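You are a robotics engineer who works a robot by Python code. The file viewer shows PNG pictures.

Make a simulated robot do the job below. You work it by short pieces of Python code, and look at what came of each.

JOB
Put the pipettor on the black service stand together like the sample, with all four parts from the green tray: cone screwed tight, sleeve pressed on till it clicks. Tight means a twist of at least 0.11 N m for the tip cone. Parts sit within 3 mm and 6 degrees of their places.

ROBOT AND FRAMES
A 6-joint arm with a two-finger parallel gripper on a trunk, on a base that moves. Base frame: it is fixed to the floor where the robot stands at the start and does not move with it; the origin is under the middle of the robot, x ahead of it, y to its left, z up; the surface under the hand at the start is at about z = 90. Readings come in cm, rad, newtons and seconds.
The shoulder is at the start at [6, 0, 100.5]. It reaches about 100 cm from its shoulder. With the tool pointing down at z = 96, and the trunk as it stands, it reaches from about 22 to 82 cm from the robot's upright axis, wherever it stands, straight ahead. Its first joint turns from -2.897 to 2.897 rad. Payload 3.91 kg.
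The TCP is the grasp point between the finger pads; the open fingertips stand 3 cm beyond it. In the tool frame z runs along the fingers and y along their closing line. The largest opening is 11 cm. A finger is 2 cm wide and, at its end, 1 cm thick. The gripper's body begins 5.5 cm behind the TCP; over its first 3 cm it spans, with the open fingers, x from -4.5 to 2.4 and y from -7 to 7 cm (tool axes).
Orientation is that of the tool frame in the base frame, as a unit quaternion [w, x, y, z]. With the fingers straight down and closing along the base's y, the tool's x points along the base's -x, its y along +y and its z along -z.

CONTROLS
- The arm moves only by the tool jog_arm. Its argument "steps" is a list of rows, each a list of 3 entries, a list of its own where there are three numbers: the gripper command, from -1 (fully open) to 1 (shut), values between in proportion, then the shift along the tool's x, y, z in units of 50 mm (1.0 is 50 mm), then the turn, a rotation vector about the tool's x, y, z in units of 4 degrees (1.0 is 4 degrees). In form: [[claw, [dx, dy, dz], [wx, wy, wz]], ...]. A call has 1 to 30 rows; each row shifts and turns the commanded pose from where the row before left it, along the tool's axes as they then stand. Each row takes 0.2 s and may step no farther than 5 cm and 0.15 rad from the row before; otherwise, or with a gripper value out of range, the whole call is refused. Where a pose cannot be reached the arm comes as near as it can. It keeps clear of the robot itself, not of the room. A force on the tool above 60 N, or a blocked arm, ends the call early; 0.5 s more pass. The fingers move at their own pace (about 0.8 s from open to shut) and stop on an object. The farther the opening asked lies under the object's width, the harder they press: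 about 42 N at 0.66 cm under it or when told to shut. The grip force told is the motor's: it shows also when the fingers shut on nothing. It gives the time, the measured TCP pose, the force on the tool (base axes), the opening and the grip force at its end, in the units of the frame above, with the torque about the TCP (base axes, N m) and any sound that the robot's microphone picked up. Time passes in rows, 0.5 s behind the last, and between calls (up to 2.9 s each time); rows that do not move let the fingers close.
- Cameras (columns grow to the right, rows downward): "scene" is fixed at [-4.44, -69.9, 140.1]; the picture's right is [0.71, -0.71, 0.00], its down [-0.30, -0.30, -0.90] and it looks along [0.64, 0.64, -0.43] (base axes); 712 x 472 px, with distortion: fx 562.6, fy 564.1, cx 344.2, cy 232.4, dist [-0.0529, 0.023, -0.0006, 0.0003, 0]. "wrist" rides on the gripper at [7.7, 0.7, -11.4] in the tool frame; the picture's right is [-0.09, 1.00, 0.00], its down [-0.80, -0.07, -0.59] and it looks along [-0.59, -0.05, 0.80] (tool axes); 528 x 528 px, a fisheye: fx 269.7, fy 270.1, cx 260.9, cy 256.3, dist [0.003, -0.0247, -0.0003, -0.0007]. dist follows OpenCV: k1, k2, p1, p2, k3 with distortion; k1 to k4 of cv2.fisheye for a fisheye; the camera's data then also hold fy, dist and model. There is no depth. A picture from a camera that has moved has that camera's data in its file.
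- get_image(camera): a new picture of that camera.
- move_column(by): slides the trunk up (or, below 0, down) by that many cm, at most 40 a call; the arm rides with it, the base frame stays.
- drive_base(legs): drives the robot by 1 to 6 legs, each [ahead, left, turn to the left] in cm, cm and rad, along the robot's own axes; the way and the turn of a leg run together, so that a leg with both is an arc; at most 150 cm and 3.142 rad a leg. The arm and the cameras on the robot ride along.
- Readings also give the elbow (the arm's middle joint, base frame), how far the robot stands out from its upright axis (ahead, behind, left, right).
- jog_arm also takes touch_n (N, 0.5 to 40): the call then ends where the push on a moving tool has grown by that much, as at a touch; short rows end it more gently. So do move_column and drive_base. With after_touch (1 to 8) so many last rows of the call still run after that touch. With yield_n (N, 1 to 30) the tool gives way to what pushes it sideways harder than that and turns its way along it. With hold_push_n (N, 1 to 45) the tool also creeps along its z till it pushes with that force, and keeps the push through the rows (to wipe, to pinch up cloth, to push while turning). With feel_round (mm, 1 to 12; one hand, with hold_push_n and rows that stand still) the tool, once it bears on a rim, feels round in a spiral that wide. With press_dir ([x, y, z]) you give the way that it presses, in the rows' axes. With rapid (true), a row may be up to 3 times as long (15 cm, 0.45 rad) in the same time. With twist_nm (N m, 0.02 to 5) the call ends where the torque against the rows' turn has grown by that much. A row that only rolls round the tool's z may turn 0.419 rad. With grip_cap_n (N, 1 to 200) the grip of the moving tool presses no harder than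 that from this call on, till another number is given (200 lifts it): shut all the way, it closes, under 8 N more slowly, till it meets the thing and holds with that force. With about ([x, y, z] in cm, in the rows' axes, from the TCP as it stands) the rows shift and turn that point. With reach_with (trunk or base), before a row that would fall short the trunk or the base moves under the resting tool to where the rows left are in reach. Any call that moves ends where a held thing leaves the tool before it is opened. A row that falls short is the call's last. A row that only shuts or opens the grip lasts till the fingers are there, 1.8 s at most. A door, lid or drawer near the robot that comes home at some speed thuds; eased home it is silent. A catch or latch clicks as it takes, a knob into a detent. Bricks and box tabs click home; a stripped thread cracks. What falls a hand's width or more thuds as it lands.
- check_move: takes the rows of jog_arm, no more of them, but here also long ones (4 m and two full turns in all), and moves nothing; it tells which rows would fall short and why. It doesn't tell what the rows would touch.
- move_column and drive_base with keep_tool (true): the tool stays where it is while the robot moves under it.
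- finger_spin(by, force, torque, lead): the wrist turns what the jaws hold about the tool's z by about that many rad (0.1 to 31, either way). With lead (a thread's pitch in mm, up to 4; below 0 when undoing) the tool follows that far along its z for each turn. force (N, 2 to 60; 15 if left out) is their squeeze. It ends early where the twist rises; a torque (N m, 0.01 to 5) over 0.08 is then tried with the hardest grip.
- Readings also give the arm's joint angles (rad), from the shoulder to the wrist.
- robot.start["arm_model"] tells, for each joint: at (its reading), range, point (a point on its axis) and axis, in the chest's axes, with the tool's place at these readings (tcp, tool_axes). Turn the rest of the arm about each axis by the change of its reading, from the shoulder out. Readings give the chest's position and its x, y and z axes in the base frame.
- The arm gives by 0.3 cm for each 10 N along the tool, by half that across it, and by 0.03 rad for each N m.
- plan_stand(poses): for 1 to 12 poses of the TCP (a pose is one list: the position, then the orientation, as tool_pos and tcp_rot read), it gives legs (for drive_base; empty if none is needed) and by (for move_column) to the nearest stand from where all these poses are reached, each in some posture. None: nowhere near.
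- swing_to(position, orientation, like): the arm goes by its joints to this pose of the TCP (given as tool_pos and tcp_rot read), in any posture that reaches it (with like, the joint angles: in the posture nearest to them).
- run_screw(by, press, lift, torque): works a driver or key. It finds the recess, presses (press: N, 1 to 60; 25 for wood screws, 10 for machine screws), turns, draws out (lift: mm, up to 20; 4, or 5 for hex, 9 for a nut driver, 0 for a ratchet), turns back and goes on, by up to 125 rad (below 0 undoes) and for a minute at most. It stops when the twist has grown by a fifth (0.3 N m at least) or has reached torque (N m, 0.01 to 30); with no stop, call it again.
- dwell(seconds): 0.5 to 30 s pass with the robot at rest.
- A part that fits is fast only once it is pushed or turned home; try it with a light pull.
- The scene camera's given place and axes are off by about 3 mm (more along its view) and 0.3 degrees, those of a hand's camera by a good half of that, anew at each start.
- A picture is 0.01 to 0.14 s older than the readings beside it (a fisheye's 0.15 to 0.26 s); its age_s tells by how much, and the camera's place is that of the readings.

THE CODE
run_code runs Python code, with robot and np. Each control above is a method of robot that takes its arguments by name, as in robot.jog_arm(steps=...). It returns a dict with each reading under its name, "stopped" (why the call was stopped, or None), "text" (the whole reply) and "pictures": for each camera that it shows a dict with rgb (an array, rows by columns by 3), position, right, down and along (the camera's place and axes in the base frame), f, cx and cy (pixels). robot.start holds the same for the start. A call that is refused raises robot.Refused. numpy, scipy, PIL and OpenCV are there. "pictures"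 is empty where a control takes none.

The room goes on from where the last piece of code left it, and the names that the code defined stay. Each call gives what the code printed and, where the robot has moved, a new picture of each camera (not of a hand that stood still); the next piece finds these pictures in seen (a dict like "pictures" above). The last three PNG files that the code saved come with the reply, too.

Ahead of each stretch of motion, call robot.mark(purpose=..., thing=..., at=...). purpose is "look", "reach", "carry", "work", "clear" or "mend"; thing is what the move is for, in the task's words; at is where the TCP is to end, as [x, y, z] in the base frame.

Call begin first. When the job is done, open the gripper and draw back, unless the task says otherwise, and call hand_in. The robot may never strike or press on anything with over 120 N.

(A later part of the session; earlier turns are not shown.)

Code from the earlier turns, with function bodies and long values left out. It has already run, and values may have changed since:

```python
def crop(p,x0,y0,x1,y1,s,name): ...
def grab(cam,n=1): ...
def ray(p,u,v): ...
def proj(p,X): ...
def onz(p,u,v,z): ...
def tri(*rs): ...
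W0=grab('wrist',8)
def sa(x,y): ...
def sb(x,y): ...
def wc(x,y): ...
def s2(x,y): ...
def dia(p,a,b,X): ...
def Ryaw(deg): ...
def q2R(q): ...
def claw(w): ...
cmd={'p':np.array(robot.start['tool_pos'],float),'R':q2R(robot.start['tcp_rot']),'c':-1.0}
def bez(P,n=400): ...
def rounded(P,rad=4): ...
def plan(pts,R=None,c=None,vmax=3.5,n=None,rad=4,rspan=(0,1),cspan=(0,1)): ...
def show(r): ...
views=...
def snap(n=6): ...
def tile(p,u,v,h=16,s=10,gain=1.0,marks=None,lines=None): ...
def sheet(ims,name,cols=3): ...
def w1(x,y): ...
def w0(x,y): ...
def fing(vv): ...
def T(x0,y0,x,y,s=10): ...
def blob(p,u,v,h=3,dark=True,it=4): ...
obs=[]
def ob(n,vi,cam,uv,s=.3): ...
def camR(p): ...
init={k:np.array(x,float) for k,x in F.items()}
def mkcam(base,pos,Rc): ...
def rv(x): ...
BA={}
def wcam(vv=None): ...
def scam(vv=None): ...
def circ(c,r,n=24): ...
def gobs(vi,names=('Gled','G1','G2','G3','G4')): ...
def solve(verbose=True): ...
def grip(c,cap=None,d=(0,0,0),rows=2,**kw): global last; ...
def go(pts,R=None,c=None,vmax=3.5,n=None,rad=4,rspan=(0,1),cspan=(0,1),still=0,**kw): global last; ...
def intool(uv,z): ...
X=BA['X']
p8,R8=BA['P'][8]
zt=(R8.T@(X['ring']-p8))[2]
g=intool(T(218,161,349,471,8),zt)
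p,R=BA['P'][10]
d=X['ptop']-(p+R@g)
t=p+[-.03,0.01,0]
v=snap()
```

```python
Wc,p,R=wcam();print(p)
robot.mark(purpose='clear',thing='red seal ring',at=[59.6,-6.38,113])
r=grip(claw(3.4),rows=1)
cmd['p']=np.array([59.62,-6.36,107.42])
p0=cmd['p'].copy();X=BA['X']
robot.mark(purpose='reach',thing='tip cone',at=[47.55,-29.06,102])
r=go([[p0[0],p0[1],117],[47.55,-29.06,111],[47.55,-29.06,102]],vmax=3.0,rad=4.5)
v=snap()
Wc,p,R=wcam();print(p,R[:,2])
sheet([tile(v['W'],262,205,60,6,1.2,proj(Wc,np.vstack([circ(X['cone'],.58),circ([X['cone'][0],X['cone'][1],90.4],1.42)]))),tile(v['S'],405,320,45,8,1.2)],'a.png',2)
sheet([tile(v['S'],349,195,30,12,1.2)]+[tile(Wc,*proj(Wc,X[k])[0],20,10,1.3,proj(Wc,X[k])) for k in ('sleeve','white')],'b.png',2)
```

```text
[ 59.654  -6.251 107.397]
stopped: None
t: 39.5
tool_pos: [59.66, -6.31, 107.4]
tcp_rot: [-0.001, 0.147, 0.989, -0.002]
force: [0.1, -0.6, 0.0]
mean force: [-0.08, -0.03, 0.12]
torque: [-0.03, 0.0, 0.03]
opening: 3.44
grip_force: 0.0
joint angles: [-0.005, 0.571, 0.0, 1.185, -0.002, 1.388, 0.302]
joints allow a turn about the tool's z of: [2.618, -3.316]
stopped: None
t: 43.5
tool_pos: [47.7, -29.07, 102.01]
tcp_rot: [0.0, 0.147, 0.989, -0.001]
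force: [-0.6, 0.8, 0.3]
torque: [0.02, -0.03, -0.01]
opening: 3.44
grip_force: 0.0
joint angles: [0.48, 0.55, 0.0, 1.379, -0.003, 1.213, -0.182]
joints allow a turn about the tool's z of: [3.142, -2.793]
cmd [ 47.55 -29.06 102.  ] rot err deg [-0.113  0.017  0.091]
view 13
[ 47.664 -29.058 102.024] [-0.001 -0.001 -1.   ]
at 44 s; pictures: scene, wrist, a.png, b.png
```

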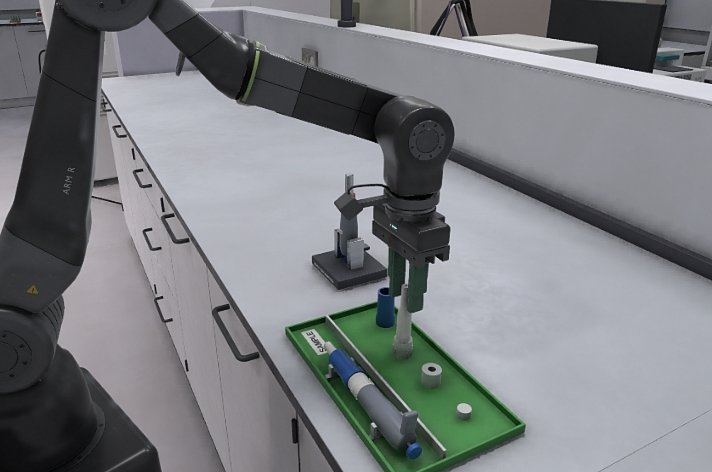

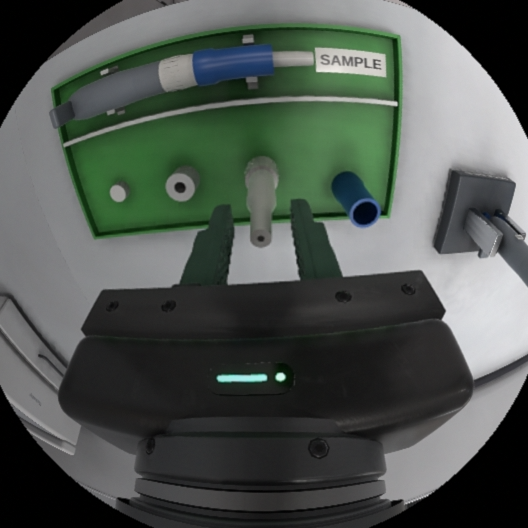

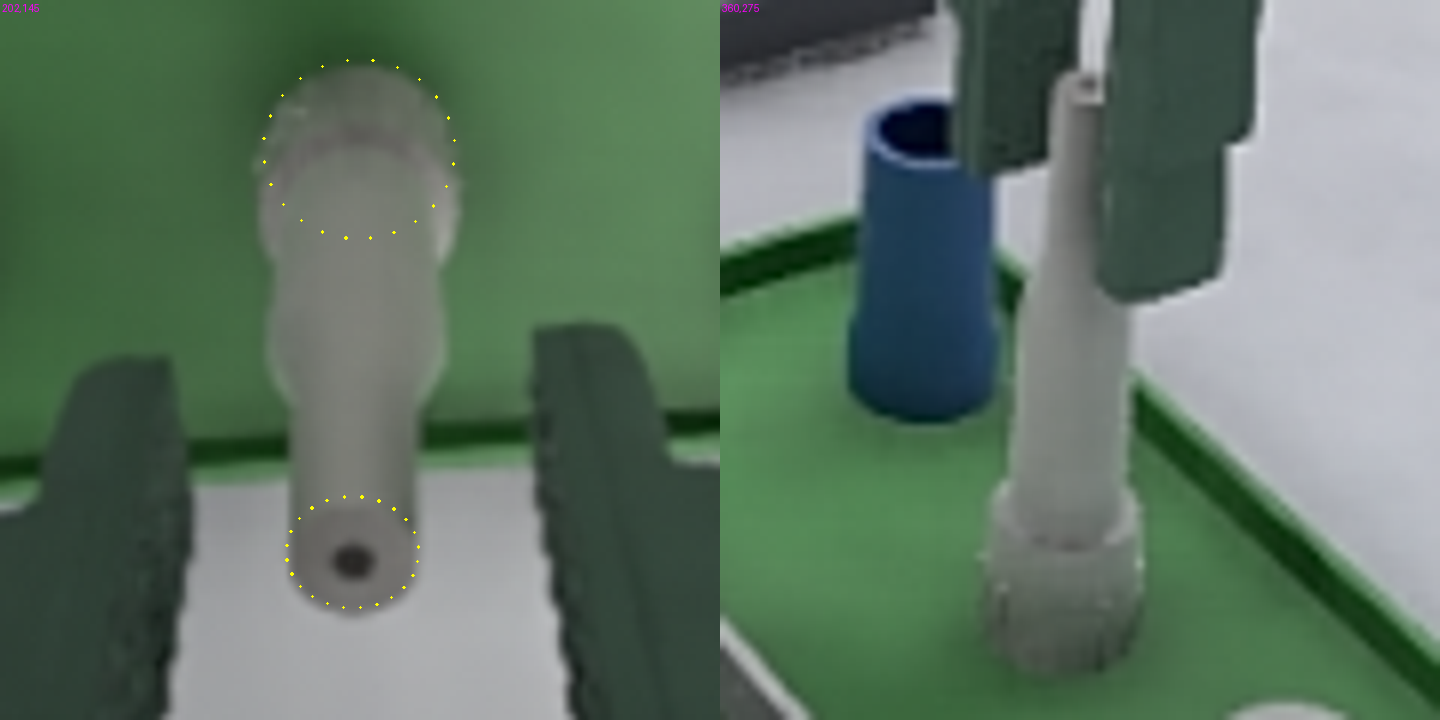

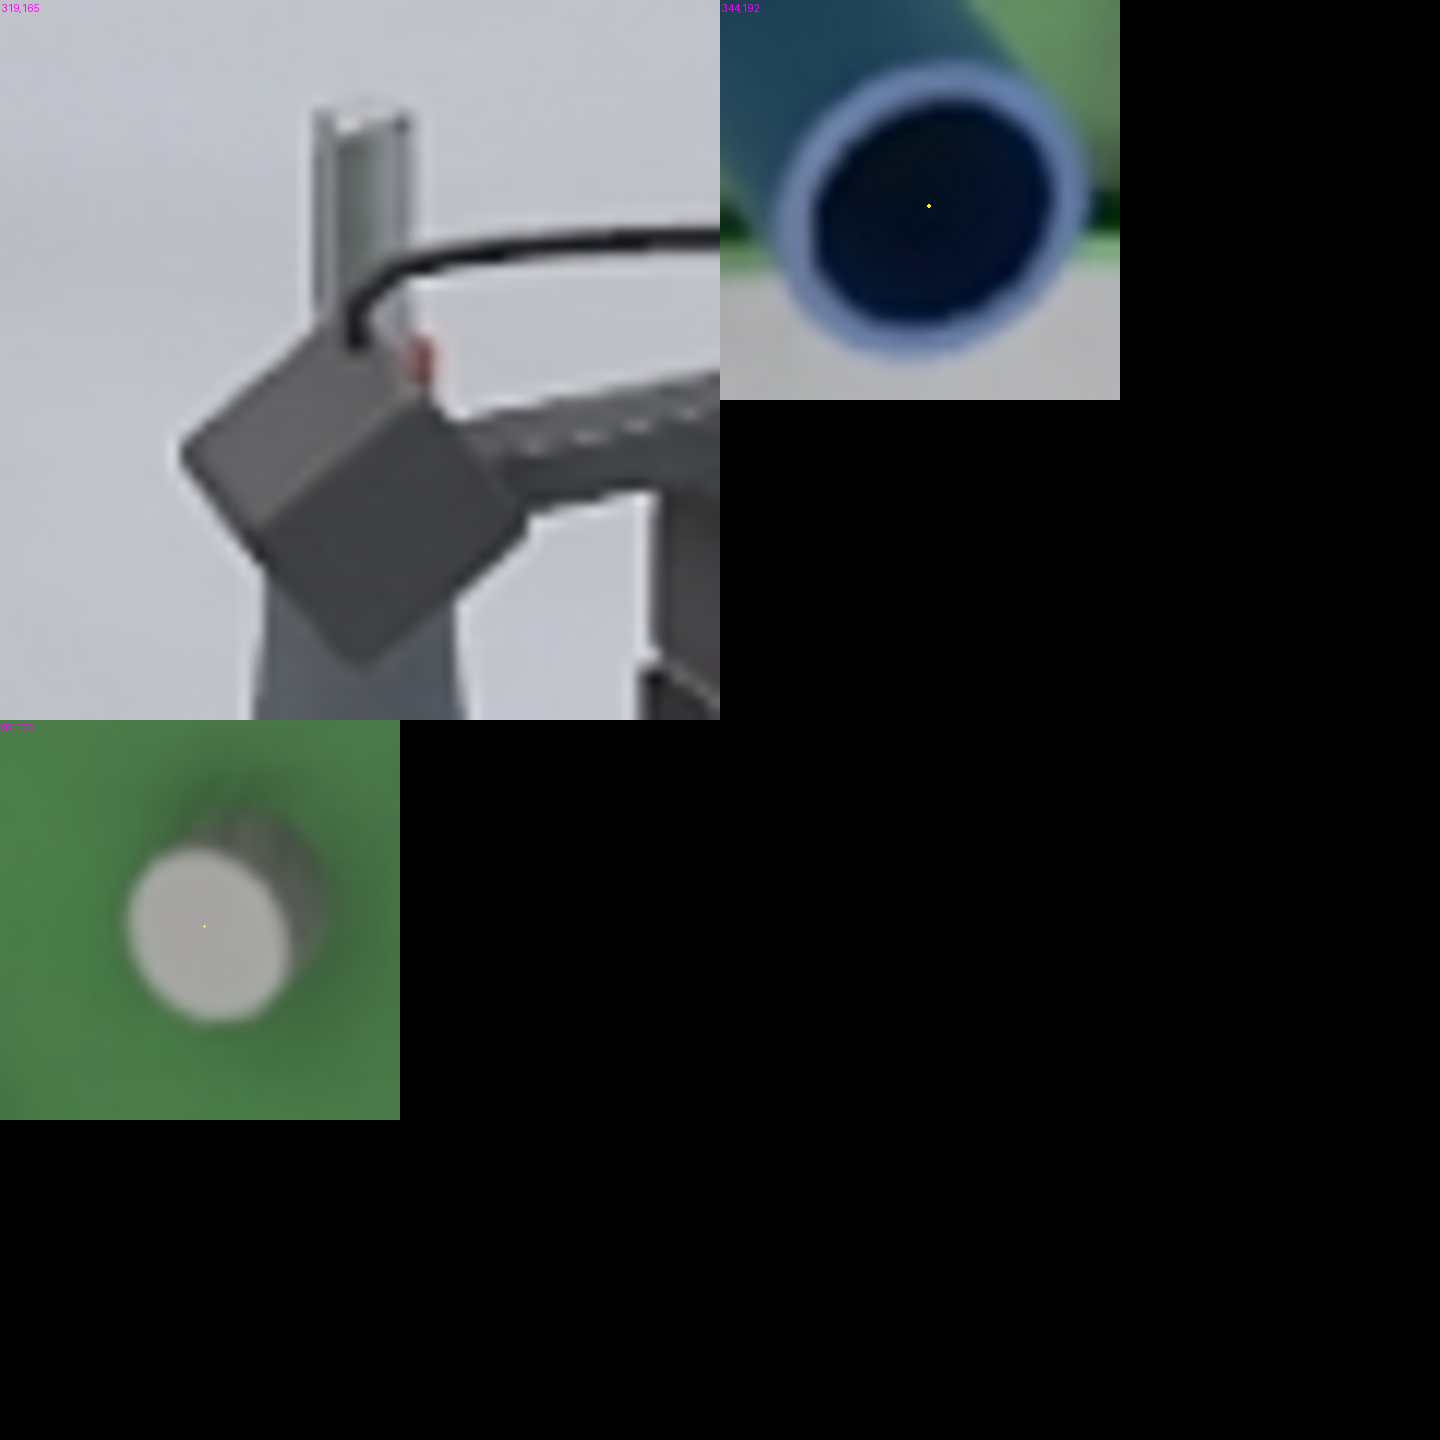

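```python
ob('cone',13,'W',T(202,145,353,561,6),.2);ob('sleeve',13,'W',T(344,192,212,211),.3);ob('white',13,'W',T(97,171,208,215),.3)
print([np.round(proj(Wc,X[k])[0]).astype(int)-20 for k in('sleeve','white')])
o=obs.pop();x0,y0=np.round(proj(Wc,X['white'])[0]).astype(int)-20;ob('white',13,'W',T(x0,y0,208,215),.3)
gobs(13);solve()
p,R=BA['P'][13];X=BA['X'];d=X['cone']-p;print(d,R.T@d)
assert np.linalg.norm(d[:2])<.3
cmd['p']=p.copy();t=np.array([X['cone'][0],X['cone'][1],X['cone'][2]-4.8])
robot.mark(purpose='reach',thing='tip cone',at=t.tolist())
r=go([t],vmax=1.5)
v=snap();Wc,p,R=wcam();print(p,R[:,2])
zb=t[2]-90.4
sheet([tile(v['W'],262,225,60,6,1.2,proj(Wc,np.vstack([circ(p+R@[0,0,zb],1.42),circ(p+R@[0,0,zb-2.5],1.38)]))),tile(v['S'],405,320,45,8,1.2)],'a.png',2)
sheet([tile(Wc,*proj(Wc,X[k])[0],24,10,1.3,proj(Wc,X[k])) for k in ('sleeve','white')],'b.png',2)
org={k:np.round(proj(Wc,X[k])[0]).astype(int)-24 for k in('sleeve','white')}
```

```text
[array([344, 192]), array([ 97, 172])]
G1 [-0.04  0.13]
G2 [0.01 0.7 ]
G3 [0.31 0.66]
G4 [-0.03  0.94]
cost 58.54070485469268 scene [0.175 0.377 0.095] [-0.039  0.013  0.214] mount [  7.709   0.742 -11.532] [ 0.227 -0.136  0.008] [0.042 0.031 0.061] fg [0.952 0.072 3.017]
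Gstem [ 0.12  -0.018  7.878] [0.068 0.047 0.107]
body [ 59.578  -6.389 104.147] [0.056 0.045 0.078]
cone [ 47.552 -29.069 101.594] [0.038 0.031 0.067]
piston [ 45.483 -35.758  97.78 ] [0.052 0.036 0.096]
ptop [ 59.498  -6.404 108.673] [0.059 0.05  0.086]
ring [ 45.455 -43.034  91.217] [0.045 0.038 0.083]
sleeve [ 51.645 -22.203  95.962] [0.043 0.035 0.069]
trayc [ 38.998 -13.263  91.241] [0.073 0.072 0.114]
trayc2 [ 46.393 -49.151  91.326] [0.09  0.074 0.126]
white [ 43.361 -42.426  91.498] [0.041 0.037 0.081]
pose 11 [ 59.754  -6.325 111.667] zaxis [-0.    -0.002 -1.   ]
pose 12 [ 59.659  -6.249 107.401] zaxis [-0.001 -0.003 -1.   ]
pose 13 [ 47.634 -29.059 101.983] zaxis [-0.002 -0.001 -1.   ]
big: [('sleeve', 10, 'W', [-0.56, 0.09])]
[-0.082 -0.01  -0.389] [ 0.075 -0.033  0.389]
stopped: None
t: 45.1
tool_pos: [47.51, -29.09, 96.83]
tcp_rot: [0.0, 0.147, 0.989, -0.001]
force: [0.7, 0.1, -0.8]
torque: [0.0, -0.03, -0.01]
opening: 3.44
grip_force: 0.1
joint angles: [0.48, 0.613, 0.0, 1.442, -0.003, 1.087, -0.183]
joints allow a turn about the tool's z of: [3.142, -2.793]
cmd [ 47.552 -29.069  96.794] rot err deg [-0.113  0.017  0.091]
view 14
[ 47.576 -29.152  96.796] [-0.002 -0.002 -1.   ]
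at 45 s; pictures: scene, wrist, a.png, b.png
```

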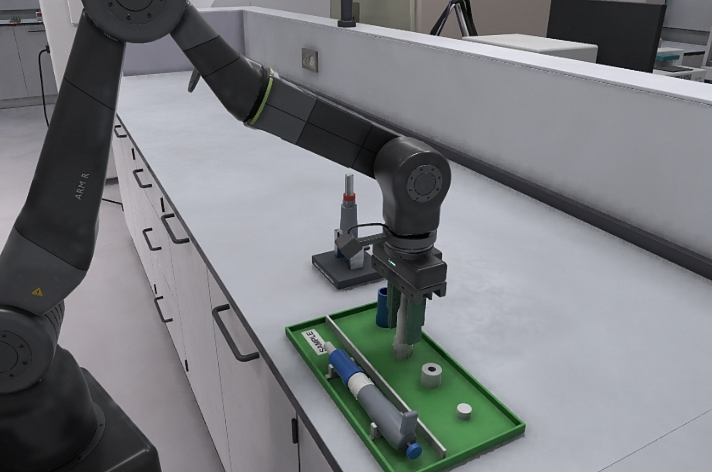

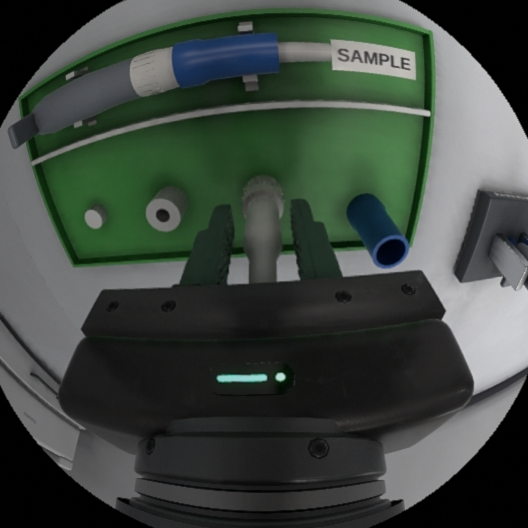

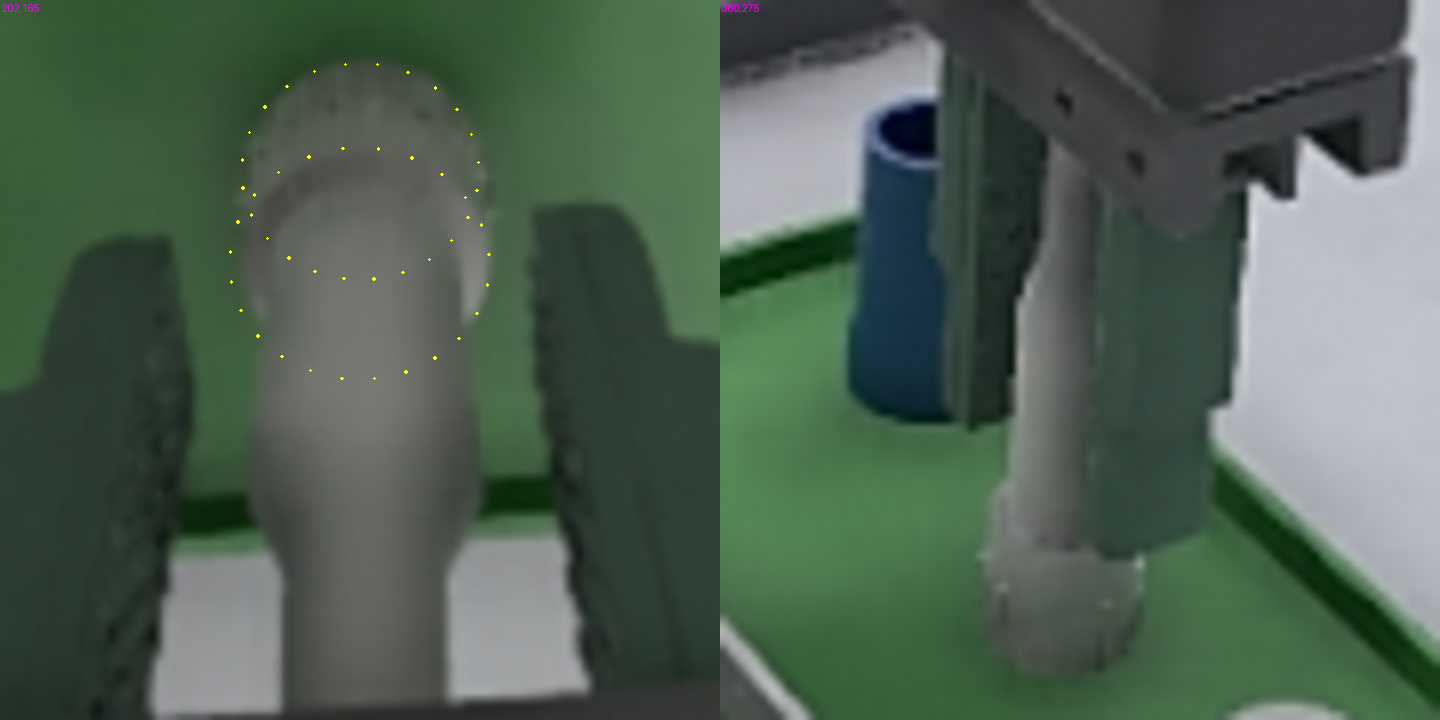

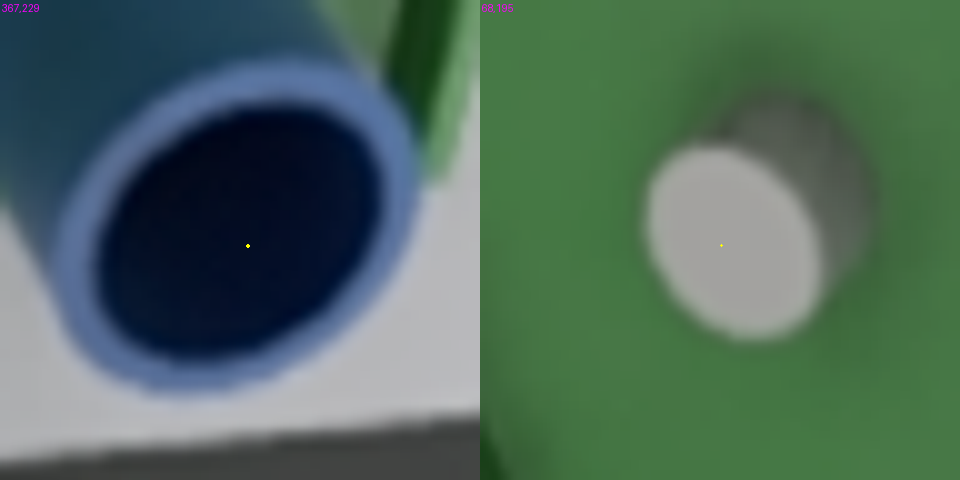

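```python
ob('sleeve',14,'W',T(*org['sleeve'],240,234),.5);ob('white',14,'W',T(*org['white'],253,243),.3);gobs(14)
r=grip(1.0,cap=25,d=(0.0,0.06,0),rows=3)
v=snap();Wc,p,R=wcam();print(p,R[:,2])
sheet([tile(v['W'],262,225,60,6,1.2,proj(Wc,np.vstack([circ(p+R@[0,0,zb],1.42),circ(p+R@[0,0,zb-2.5],1.38)]))),tile(v['S'],405,320,45,8,1.2)],'a.png',2)
sheet([tile(v['S'],349,195,30,12,1.2)],'b.png',1)
```

```text
G1 [ 0.13 -0.44]
G2 [ 0.46 -0.42]
G3 [-0.06 -0.22]
G4 [ 0.02 -0.28]
stopped: None
t: 46.9
tool_pos: [47.49, -29.05, 96.88]
tcp_rot: [0.0, 0.147, 0.989, -0.001]
force: [0.1, -0.1, 2.9]
mean force: [-0.46, -0.11, 2.39]
torque: [0.02, 0.01, -0.02]
opening: 1.94
grip_force: 25.0
joint angles: [0.48, 0.613, 0.0, 1.442, -0.003, 1.089, -0.182]
joints allow a turn about the tool's z of: [3.142, -2.793]
view 15
[ 47.555 -29.112  96.845] [-0.002 -0.002 -1.   ]
at 47 s; pictures: scene, wrist, a.png, b.png
```

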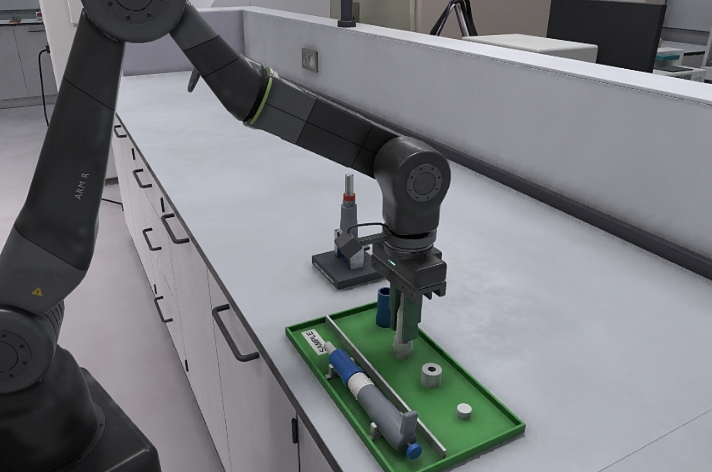

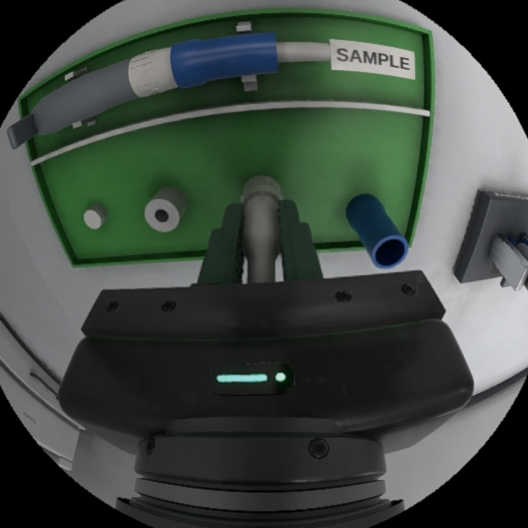

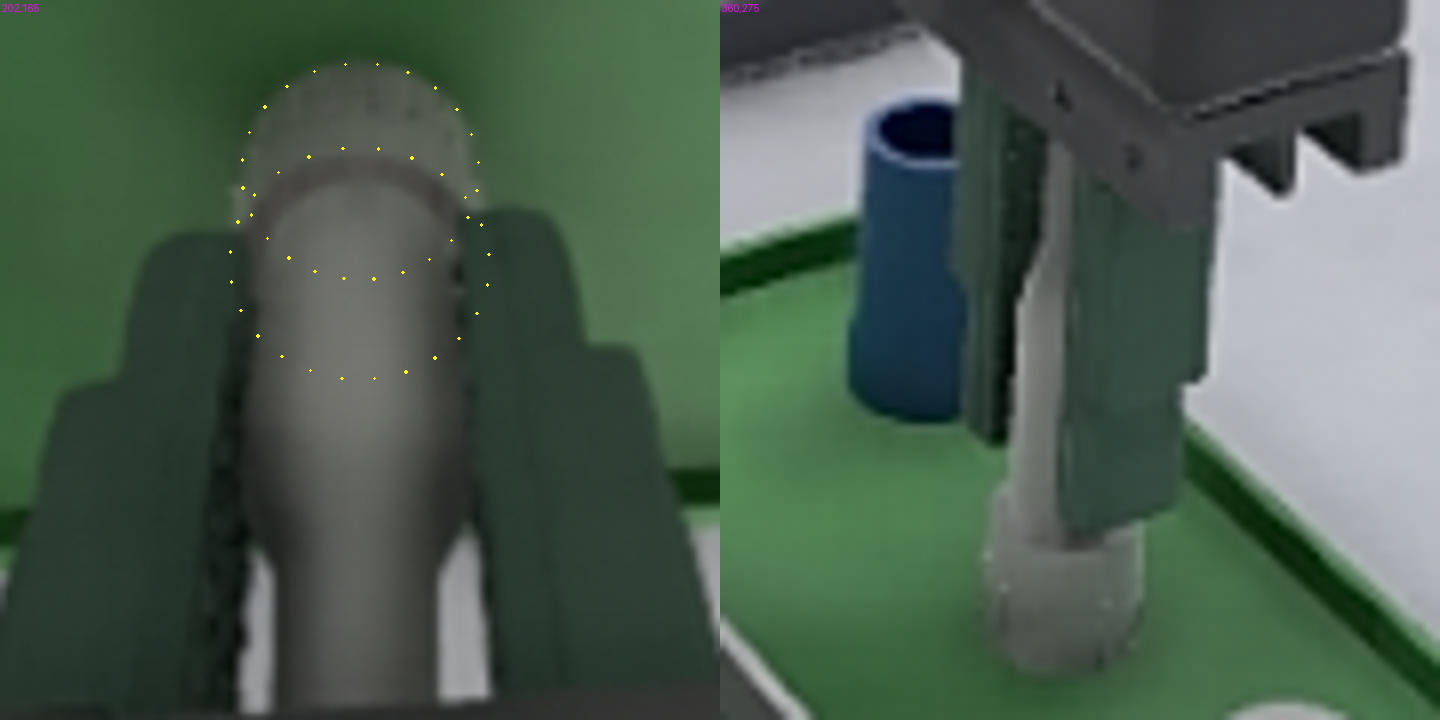

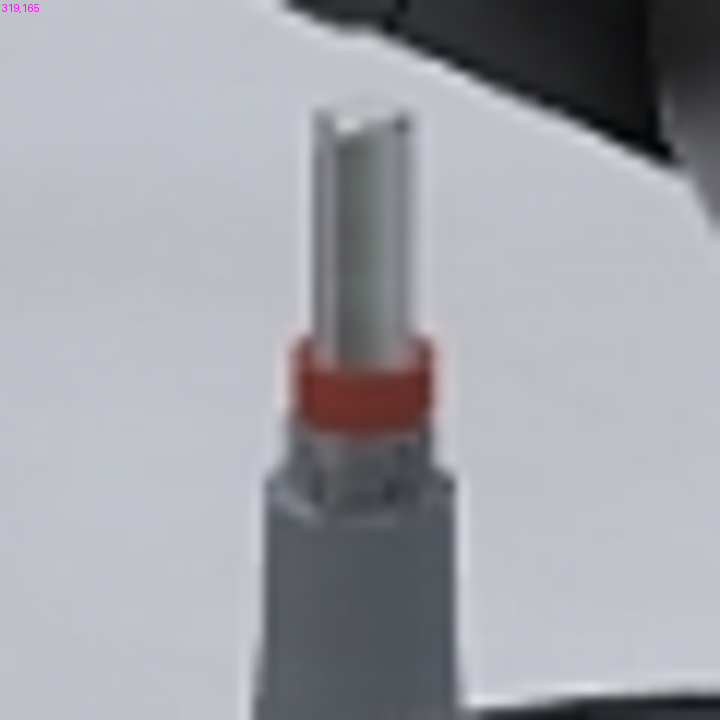

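```python
robot.mark(purpose='carry',thing='tip cone',at=[59.58,-6.37,116])
cmd['p']=np.array([47.55,-29.07,96.8]);p0=cmd['p'].copy()
r=go([[p0[0],p0[1],116],[59.56,-6.37,120.5],[59.56,-6.37,116.1]],vmax=3.0,rad=6)
v=snap()
Wc,p,R=wcam();print(p,R[:,2]);X=BA['X'];sc=scam()
sheet([tile(v['W'],262,205,60,6,1.3,proj(Wc,np.vstack([circ(p+R@[0,0,zb],1.42),circ(X['body']+[0,0,.85],1.0)]))),tile(v['S'],349,178,36,10,1.2)],'a.png',2)
sheet([tile(Wc,*proj(Wc,X[k])[0],16,10,1.3,proj(Wc,X[k])) for k in ('sleeve','white','trayc')],'b.png',3)
org={k:np.round(proj(Wc,X[k])[0]).astype(int)-16 for k in('sleeve','white','trayc')}
```

```text
stopped: None
t: 51.6
tool_pos: [59.53, -6.46, 116.1]
tcp_rot: [-0.001, 0.147, 0.989, -0.002]
force: [0.3, -0.5, 0.3]
torque: [0.0, 0.04, -0.01]
opening: 1.94
grip_force: 25.5
joint angles: [-0.003, 0.527, 0.0, 1.004, -0.003, 1.613, 0.3]
joints allow a turn about the tool's z of: [2.618, -3.316]
cmd [ 59.56  -6.37 116.1 ] rot err deg [-0.21   0.147  0.091]
view 16
[ 59.597  -6.423 116.141] [-0.002 -0.003 -1.   ]
at 52 s; pictures: scene, wrist, a.png, b.png
```

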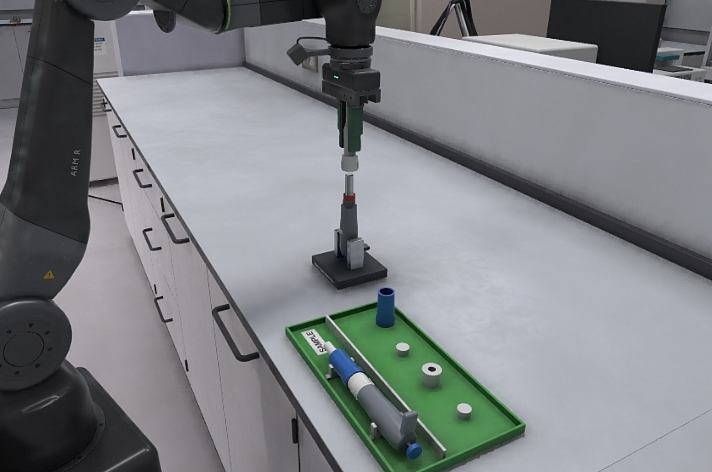

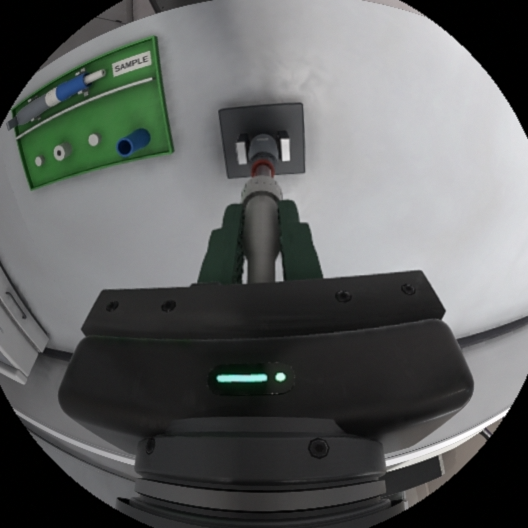

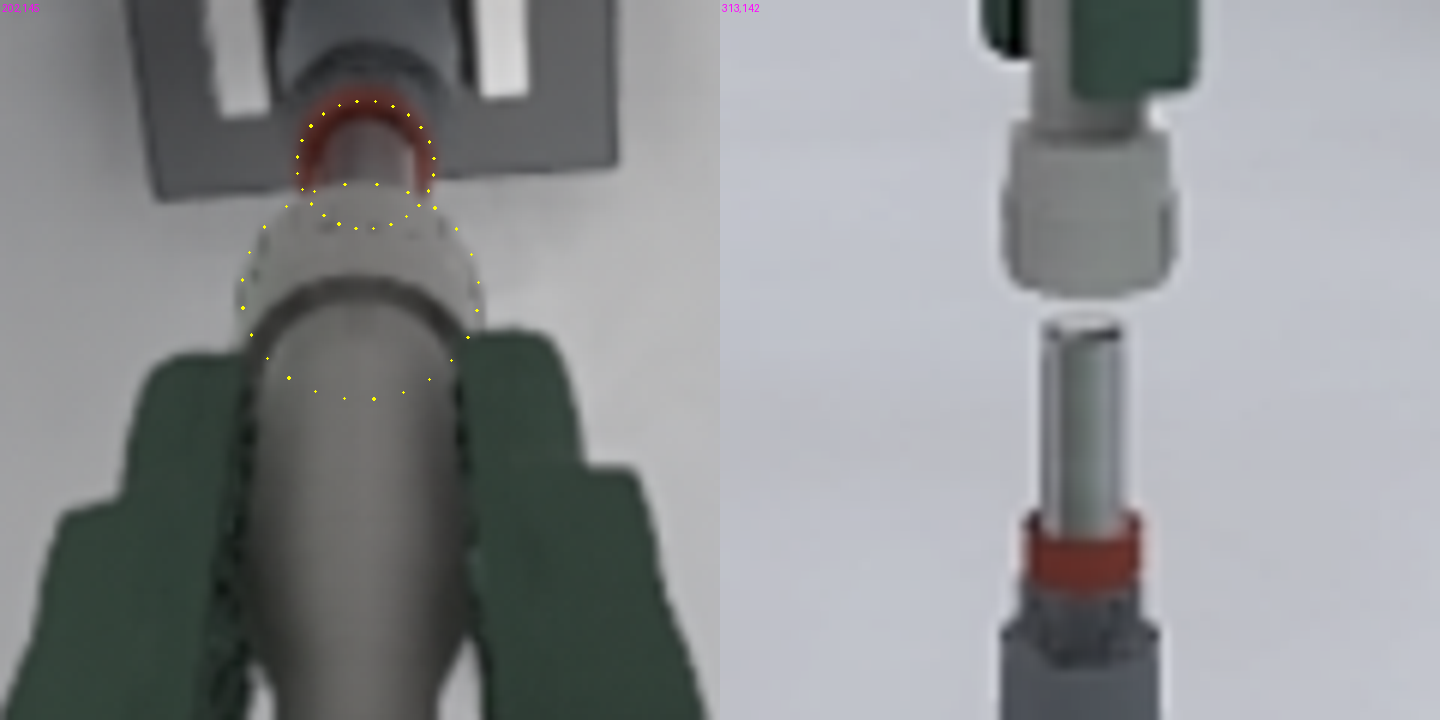

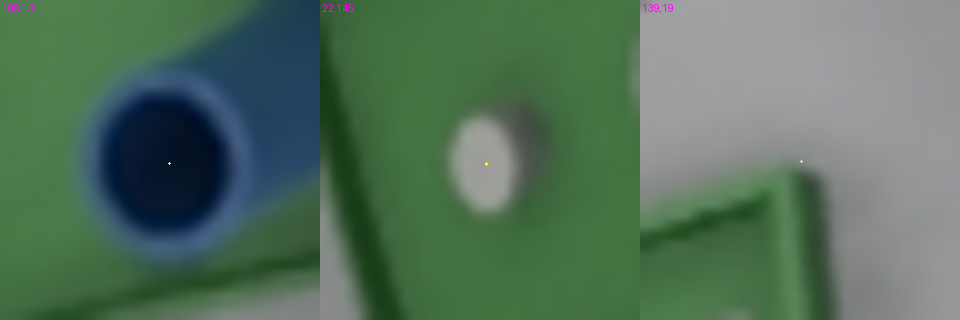

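```python
cmd['p']=np.array([59.62,-6.45,116.12]);t=np.array([59.57,-6.37,0])
robot.mark(purpose='carry',thing='tip cone',at=[59.57,-6.37,110])
r=go([[t[0],t[1],115.4],[t[0],t[1],109.3]],vmax=.4,rad=.3,touch_n=4)
v=snap()
sheet([tile(v['W'],262,205,60,6,1.3),tile(v['S'],349,188,36,10,1.2)],'a.png',2)
```

```text
stopped: stopped in row 12: the force on the tool changed by as much as was asked; the commanded pose now lies on the row's line, as far along as the tool got
t: 54.5
tool_pos: [59.46, -6.28, 112.59]
tcp_rot: [-0.001, 0.147, 0.989, -0.002]
force: [-0.3, -0.1, 0.5]
torque: [0.0, 0.02, 0.0]
opening: 1.94
grip_force: 24.3
joint angles: [-0.005, 0.536, 0.0, 1.087, -0.003, 1.52, 0.304]
joints allow a turn about the tool's z of: [2.618, -3.316]
stopped in row 12: the force on the tool changed by as much as was asked; the commanded pose now lies on the row's line, as far along as the tool got
cmd [ 59.57   -6.37  112.593] rot err deg [-0.21   0.147  0.091]
view 17
at 55 s; pictures: scene, wrist, a.png
```

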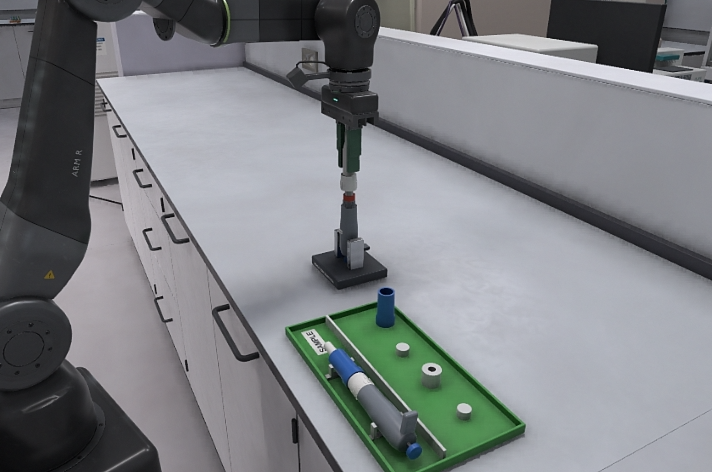

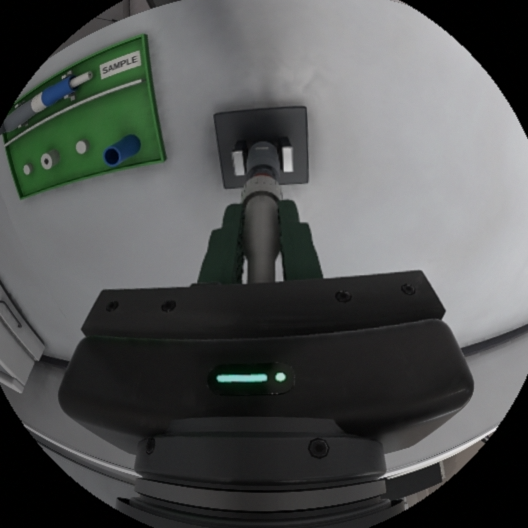

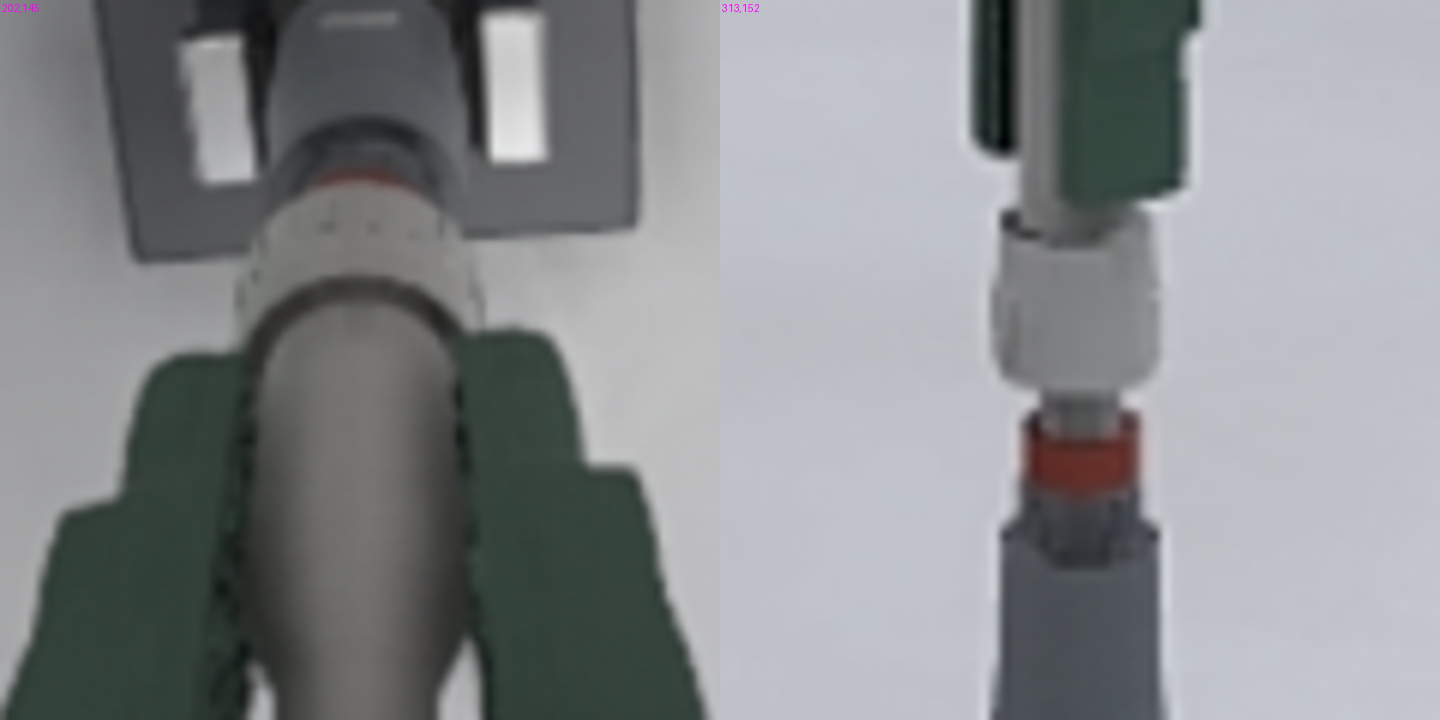

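```python
cmd['p']=np.array([59.49,-6.34,112.59]);t=np.array([59.56,-6.36,0])
r=go([[t[0],t[1],112.55],[t[0],t[1],109.3]],vmax=.3,rad=.05,touch_n=5)
v=snap()
sheet([tile(v['W'],262,205,60,6,1.3),tile(v['S'],349,188,36,10,1.2)],'a.png',2)
```

```text
stopped: stopped in row 13: the force on the tool changed by as much as was asked; the commanded pose now lies on the row's line, as far along as the tool got
t: 57.8
tool_pos: [59.62, -6.18, 110.04]
tcp_rot: [0.0, 0.147, 0.989, -0.001]
force: [0.3, 0.3, 0.1]
torque: [0.08, 0.02, 0.03]
opening: 1.94
grip_force: 24.8
joint angles: [-0.005, 0.552, 0.0, 1.138, -0.002, 1.452, 0.302]
joints allow a turn about the tool's z of: [2.618, -3.316]
stopped in row 13: the force on the tool changed by as much as was asked; the commanded pose now lies on the row's line, as far along as the tool got
cmd [ 59.56  -6.36 110.04] rot err deg [-0.113  0.017  0.091]
view 18
at 58 s; pictures: scene, wrist, a.png
```

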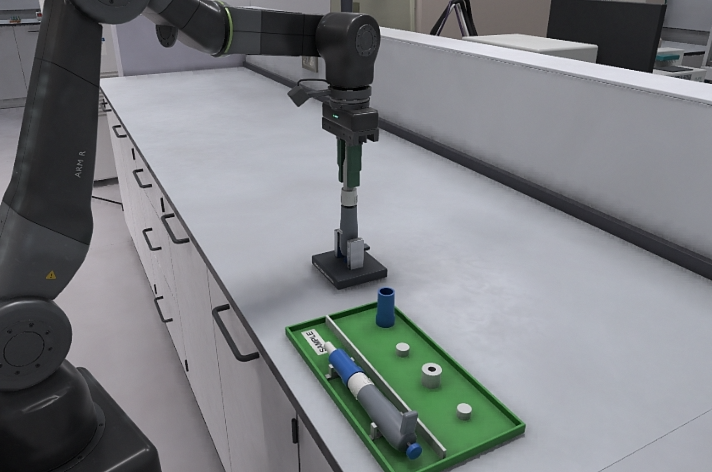

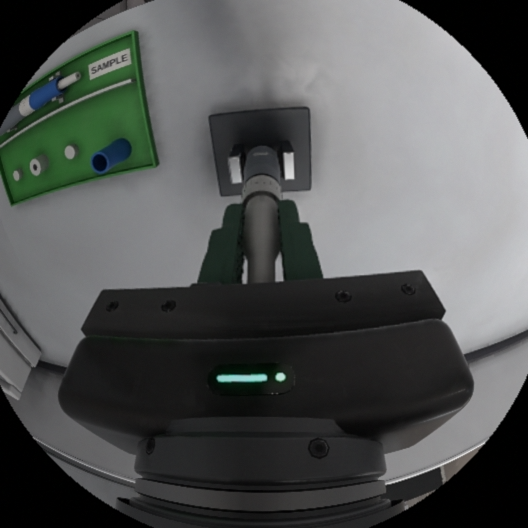

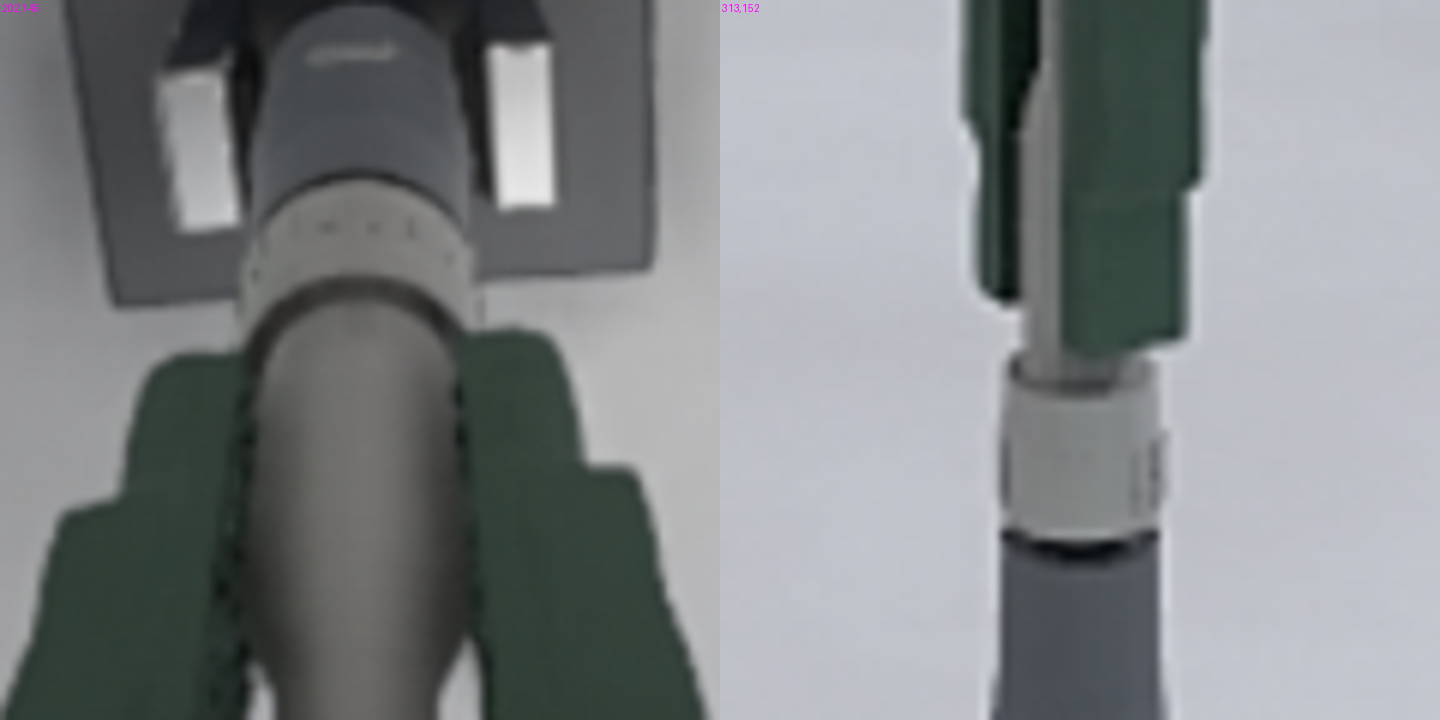

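```python
robot.mark(purpose='work',thing='tip cone',at=[59.56,-6.36,109.6])
def rollrows(a,step,c,dz=0):
    n=int(np.ceil(abs(a)/step));return [[c,[0,0,dz/n/5],[0,0,float(np.degrees(a/n)/4)]]]*n
r=robot.jog_arm(steps=rollrows(2.5,.2,1.0),hold_push_n=3,twist_nm=0.1);last=r;show(r)
v=snap();Wc,p,R=wcam();print(p,R[:,2])
sheet([tile(v['W'],262,205,60,6,1.3),tile(v['S'],349,188,36,10,1.2)],'a.png',2)
```

```text
stopped: None
t: 60.9
tool_pos: [59.65, -6.26, 109.88]
tcp_rot: [0.001, 0.986, 0.167, -0.002]
force: [-1.0, 1.2, 3.3]
torque: [0.05, 0.02, -0.01]
opening: 1.94
grip_force: 24.4
joint angles: [-0.005, 0.553, 0.0, 1.136, 0.0, 1.454, 2.81]
joints allow a turn about the tool's z of: [0.175, -5.76]
view 19
[ 59.646  -6.33  109.888] [-0.002 -0.001 -1.   ]
at 61 s; pictures: scene, wrist, a.png
```

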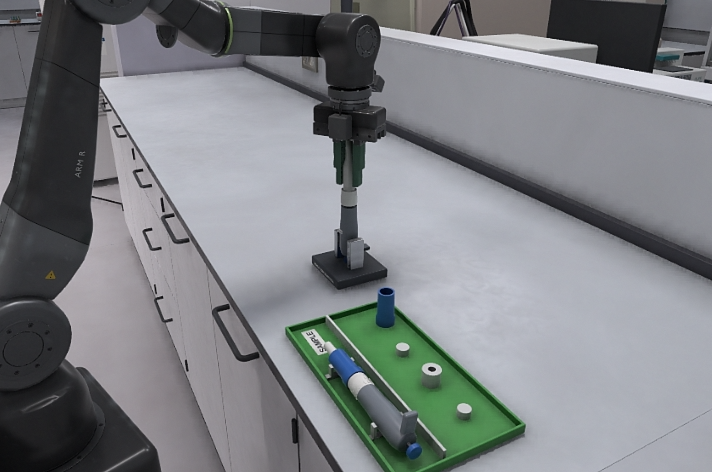

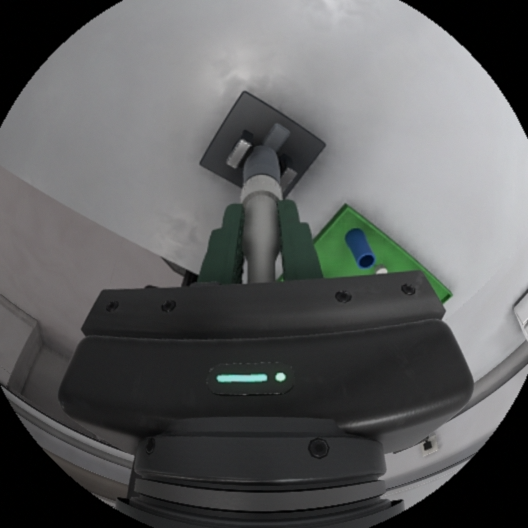

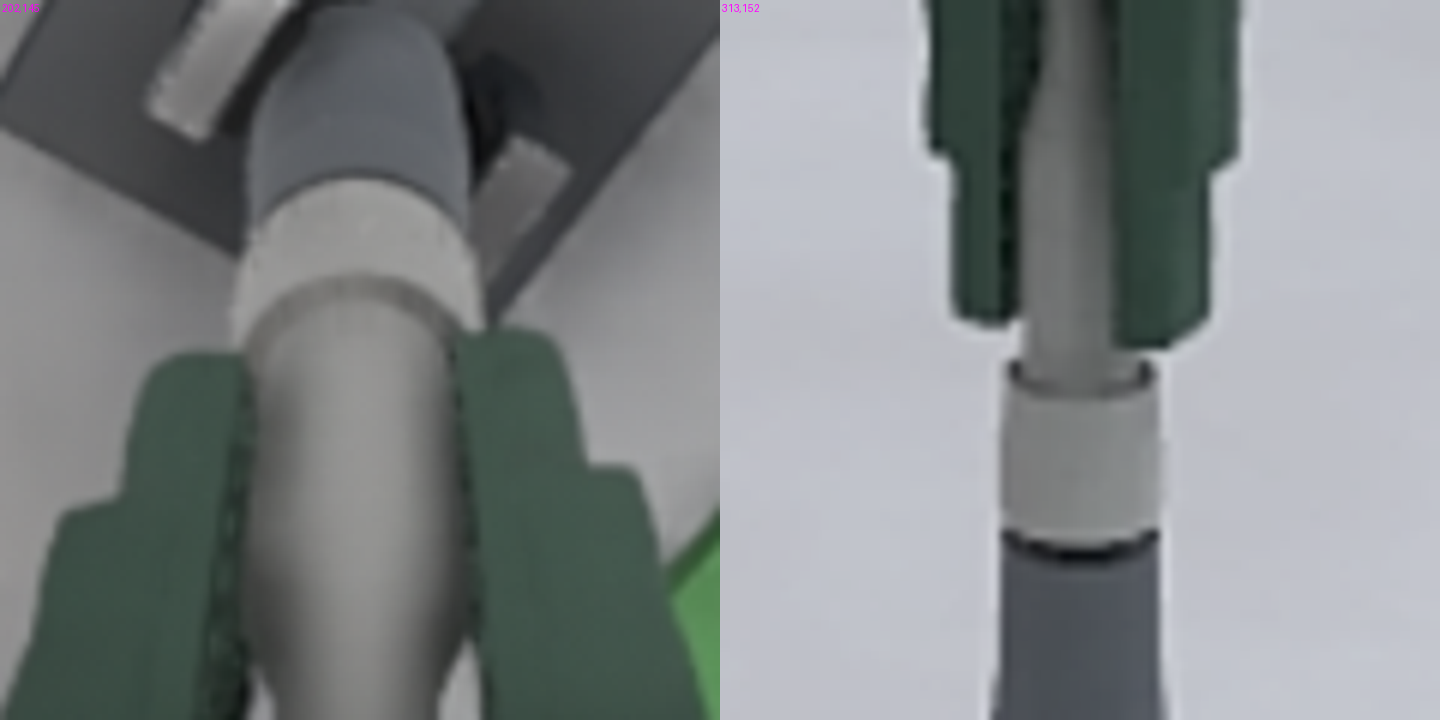

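```python
def gapprof(vv):
    g=np.asarray(vv['S']['rgb']).mean(2);return g[186:213,347:351].mean(1).round(0)
print(gapprof(views[18]));print(gapprof(views[19]))
co=claw(2.9)
r=robot.jog_arm(steps=[[co,[0,0,0],[0,0,0]]]+rollrows(-5.6,.4,co,dz=-.1)+[[1.0,[0,0,0],[0,0,0]]],grip_cap_n=10);last=r;show(r)
r=robot.jog_arm(steps=rollrows(5.6,.19,1.0),hold_push_n=2.5,twist_nm=0.07);last=r;show(r)
v=snap();Wc,p,R=wcam();print(p,R[:,2]);print(gapprof(v))
sheet([tile(v['W'],262,205,60,6,1.3),tile(v['S'],349,188,36,10,1.2)],'a.png',2)
```

```text
[ 48.  58.  67.  68.  49.  68. 115. 113. 113. 112. 114. 111. 113. 114.
 115. 115. 116. 116. 119. 131.  32.   8.  40.  69.  66.  65.  65.]
[ 91.  87.  86.  85.  83.  82. 106. 112. 111. 111. 112. 112. 112. 112.
 113. 115. 115. 115. 116. 124.  80.   9.  39.  69.  65.  65.  64.]
stopped: None
t: 65.8
tool_pos: [59.67, -6.27, 109.91]
tcp_rot: [0.001, 0.986, -0.167, 0.001]
force: [2.0, 1.1, 0.4]
torque: [0.03, -0.04, -0.03]
opening: 1.95
grip_force: 8.4
joint angles: [-0.005, 0.55, 0.0, 1.14, -0.002, 1.449, -2.801]
joints allow a turn about the tool's z of: [5.76, -0.175]
stopped: None
t: 72.3
tool_pos: [59.59, -6.29, 109.71]
tcp_rot: [0.0, 0.986, 0.168, -0.003]
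force: [-0.9, 1.9, 2.4]
torque: [0.09, 0.05, 0.03]
opening: 1.9
grip_force: 7.3
joint angles: [-0.005, 0.557, 0.0, 1.136, -0.002, 1.454, 2.81]
joints allow a turn about the tool's z of: [0.175, -5.76]
view 20
[ 59.604  -6.273 109.705] [-0.006 -0.002 -1.   ]
[ 91.  90.  89.  88.  91.  78.  94. 111. 111. 110. 112. 112. 113. 114.
 115. 115. 116. 116. 116. 118. 120.  52.  33.  69.  65.  65.  64.]
at 72 s; pictures: scene, wrist, a.png
```

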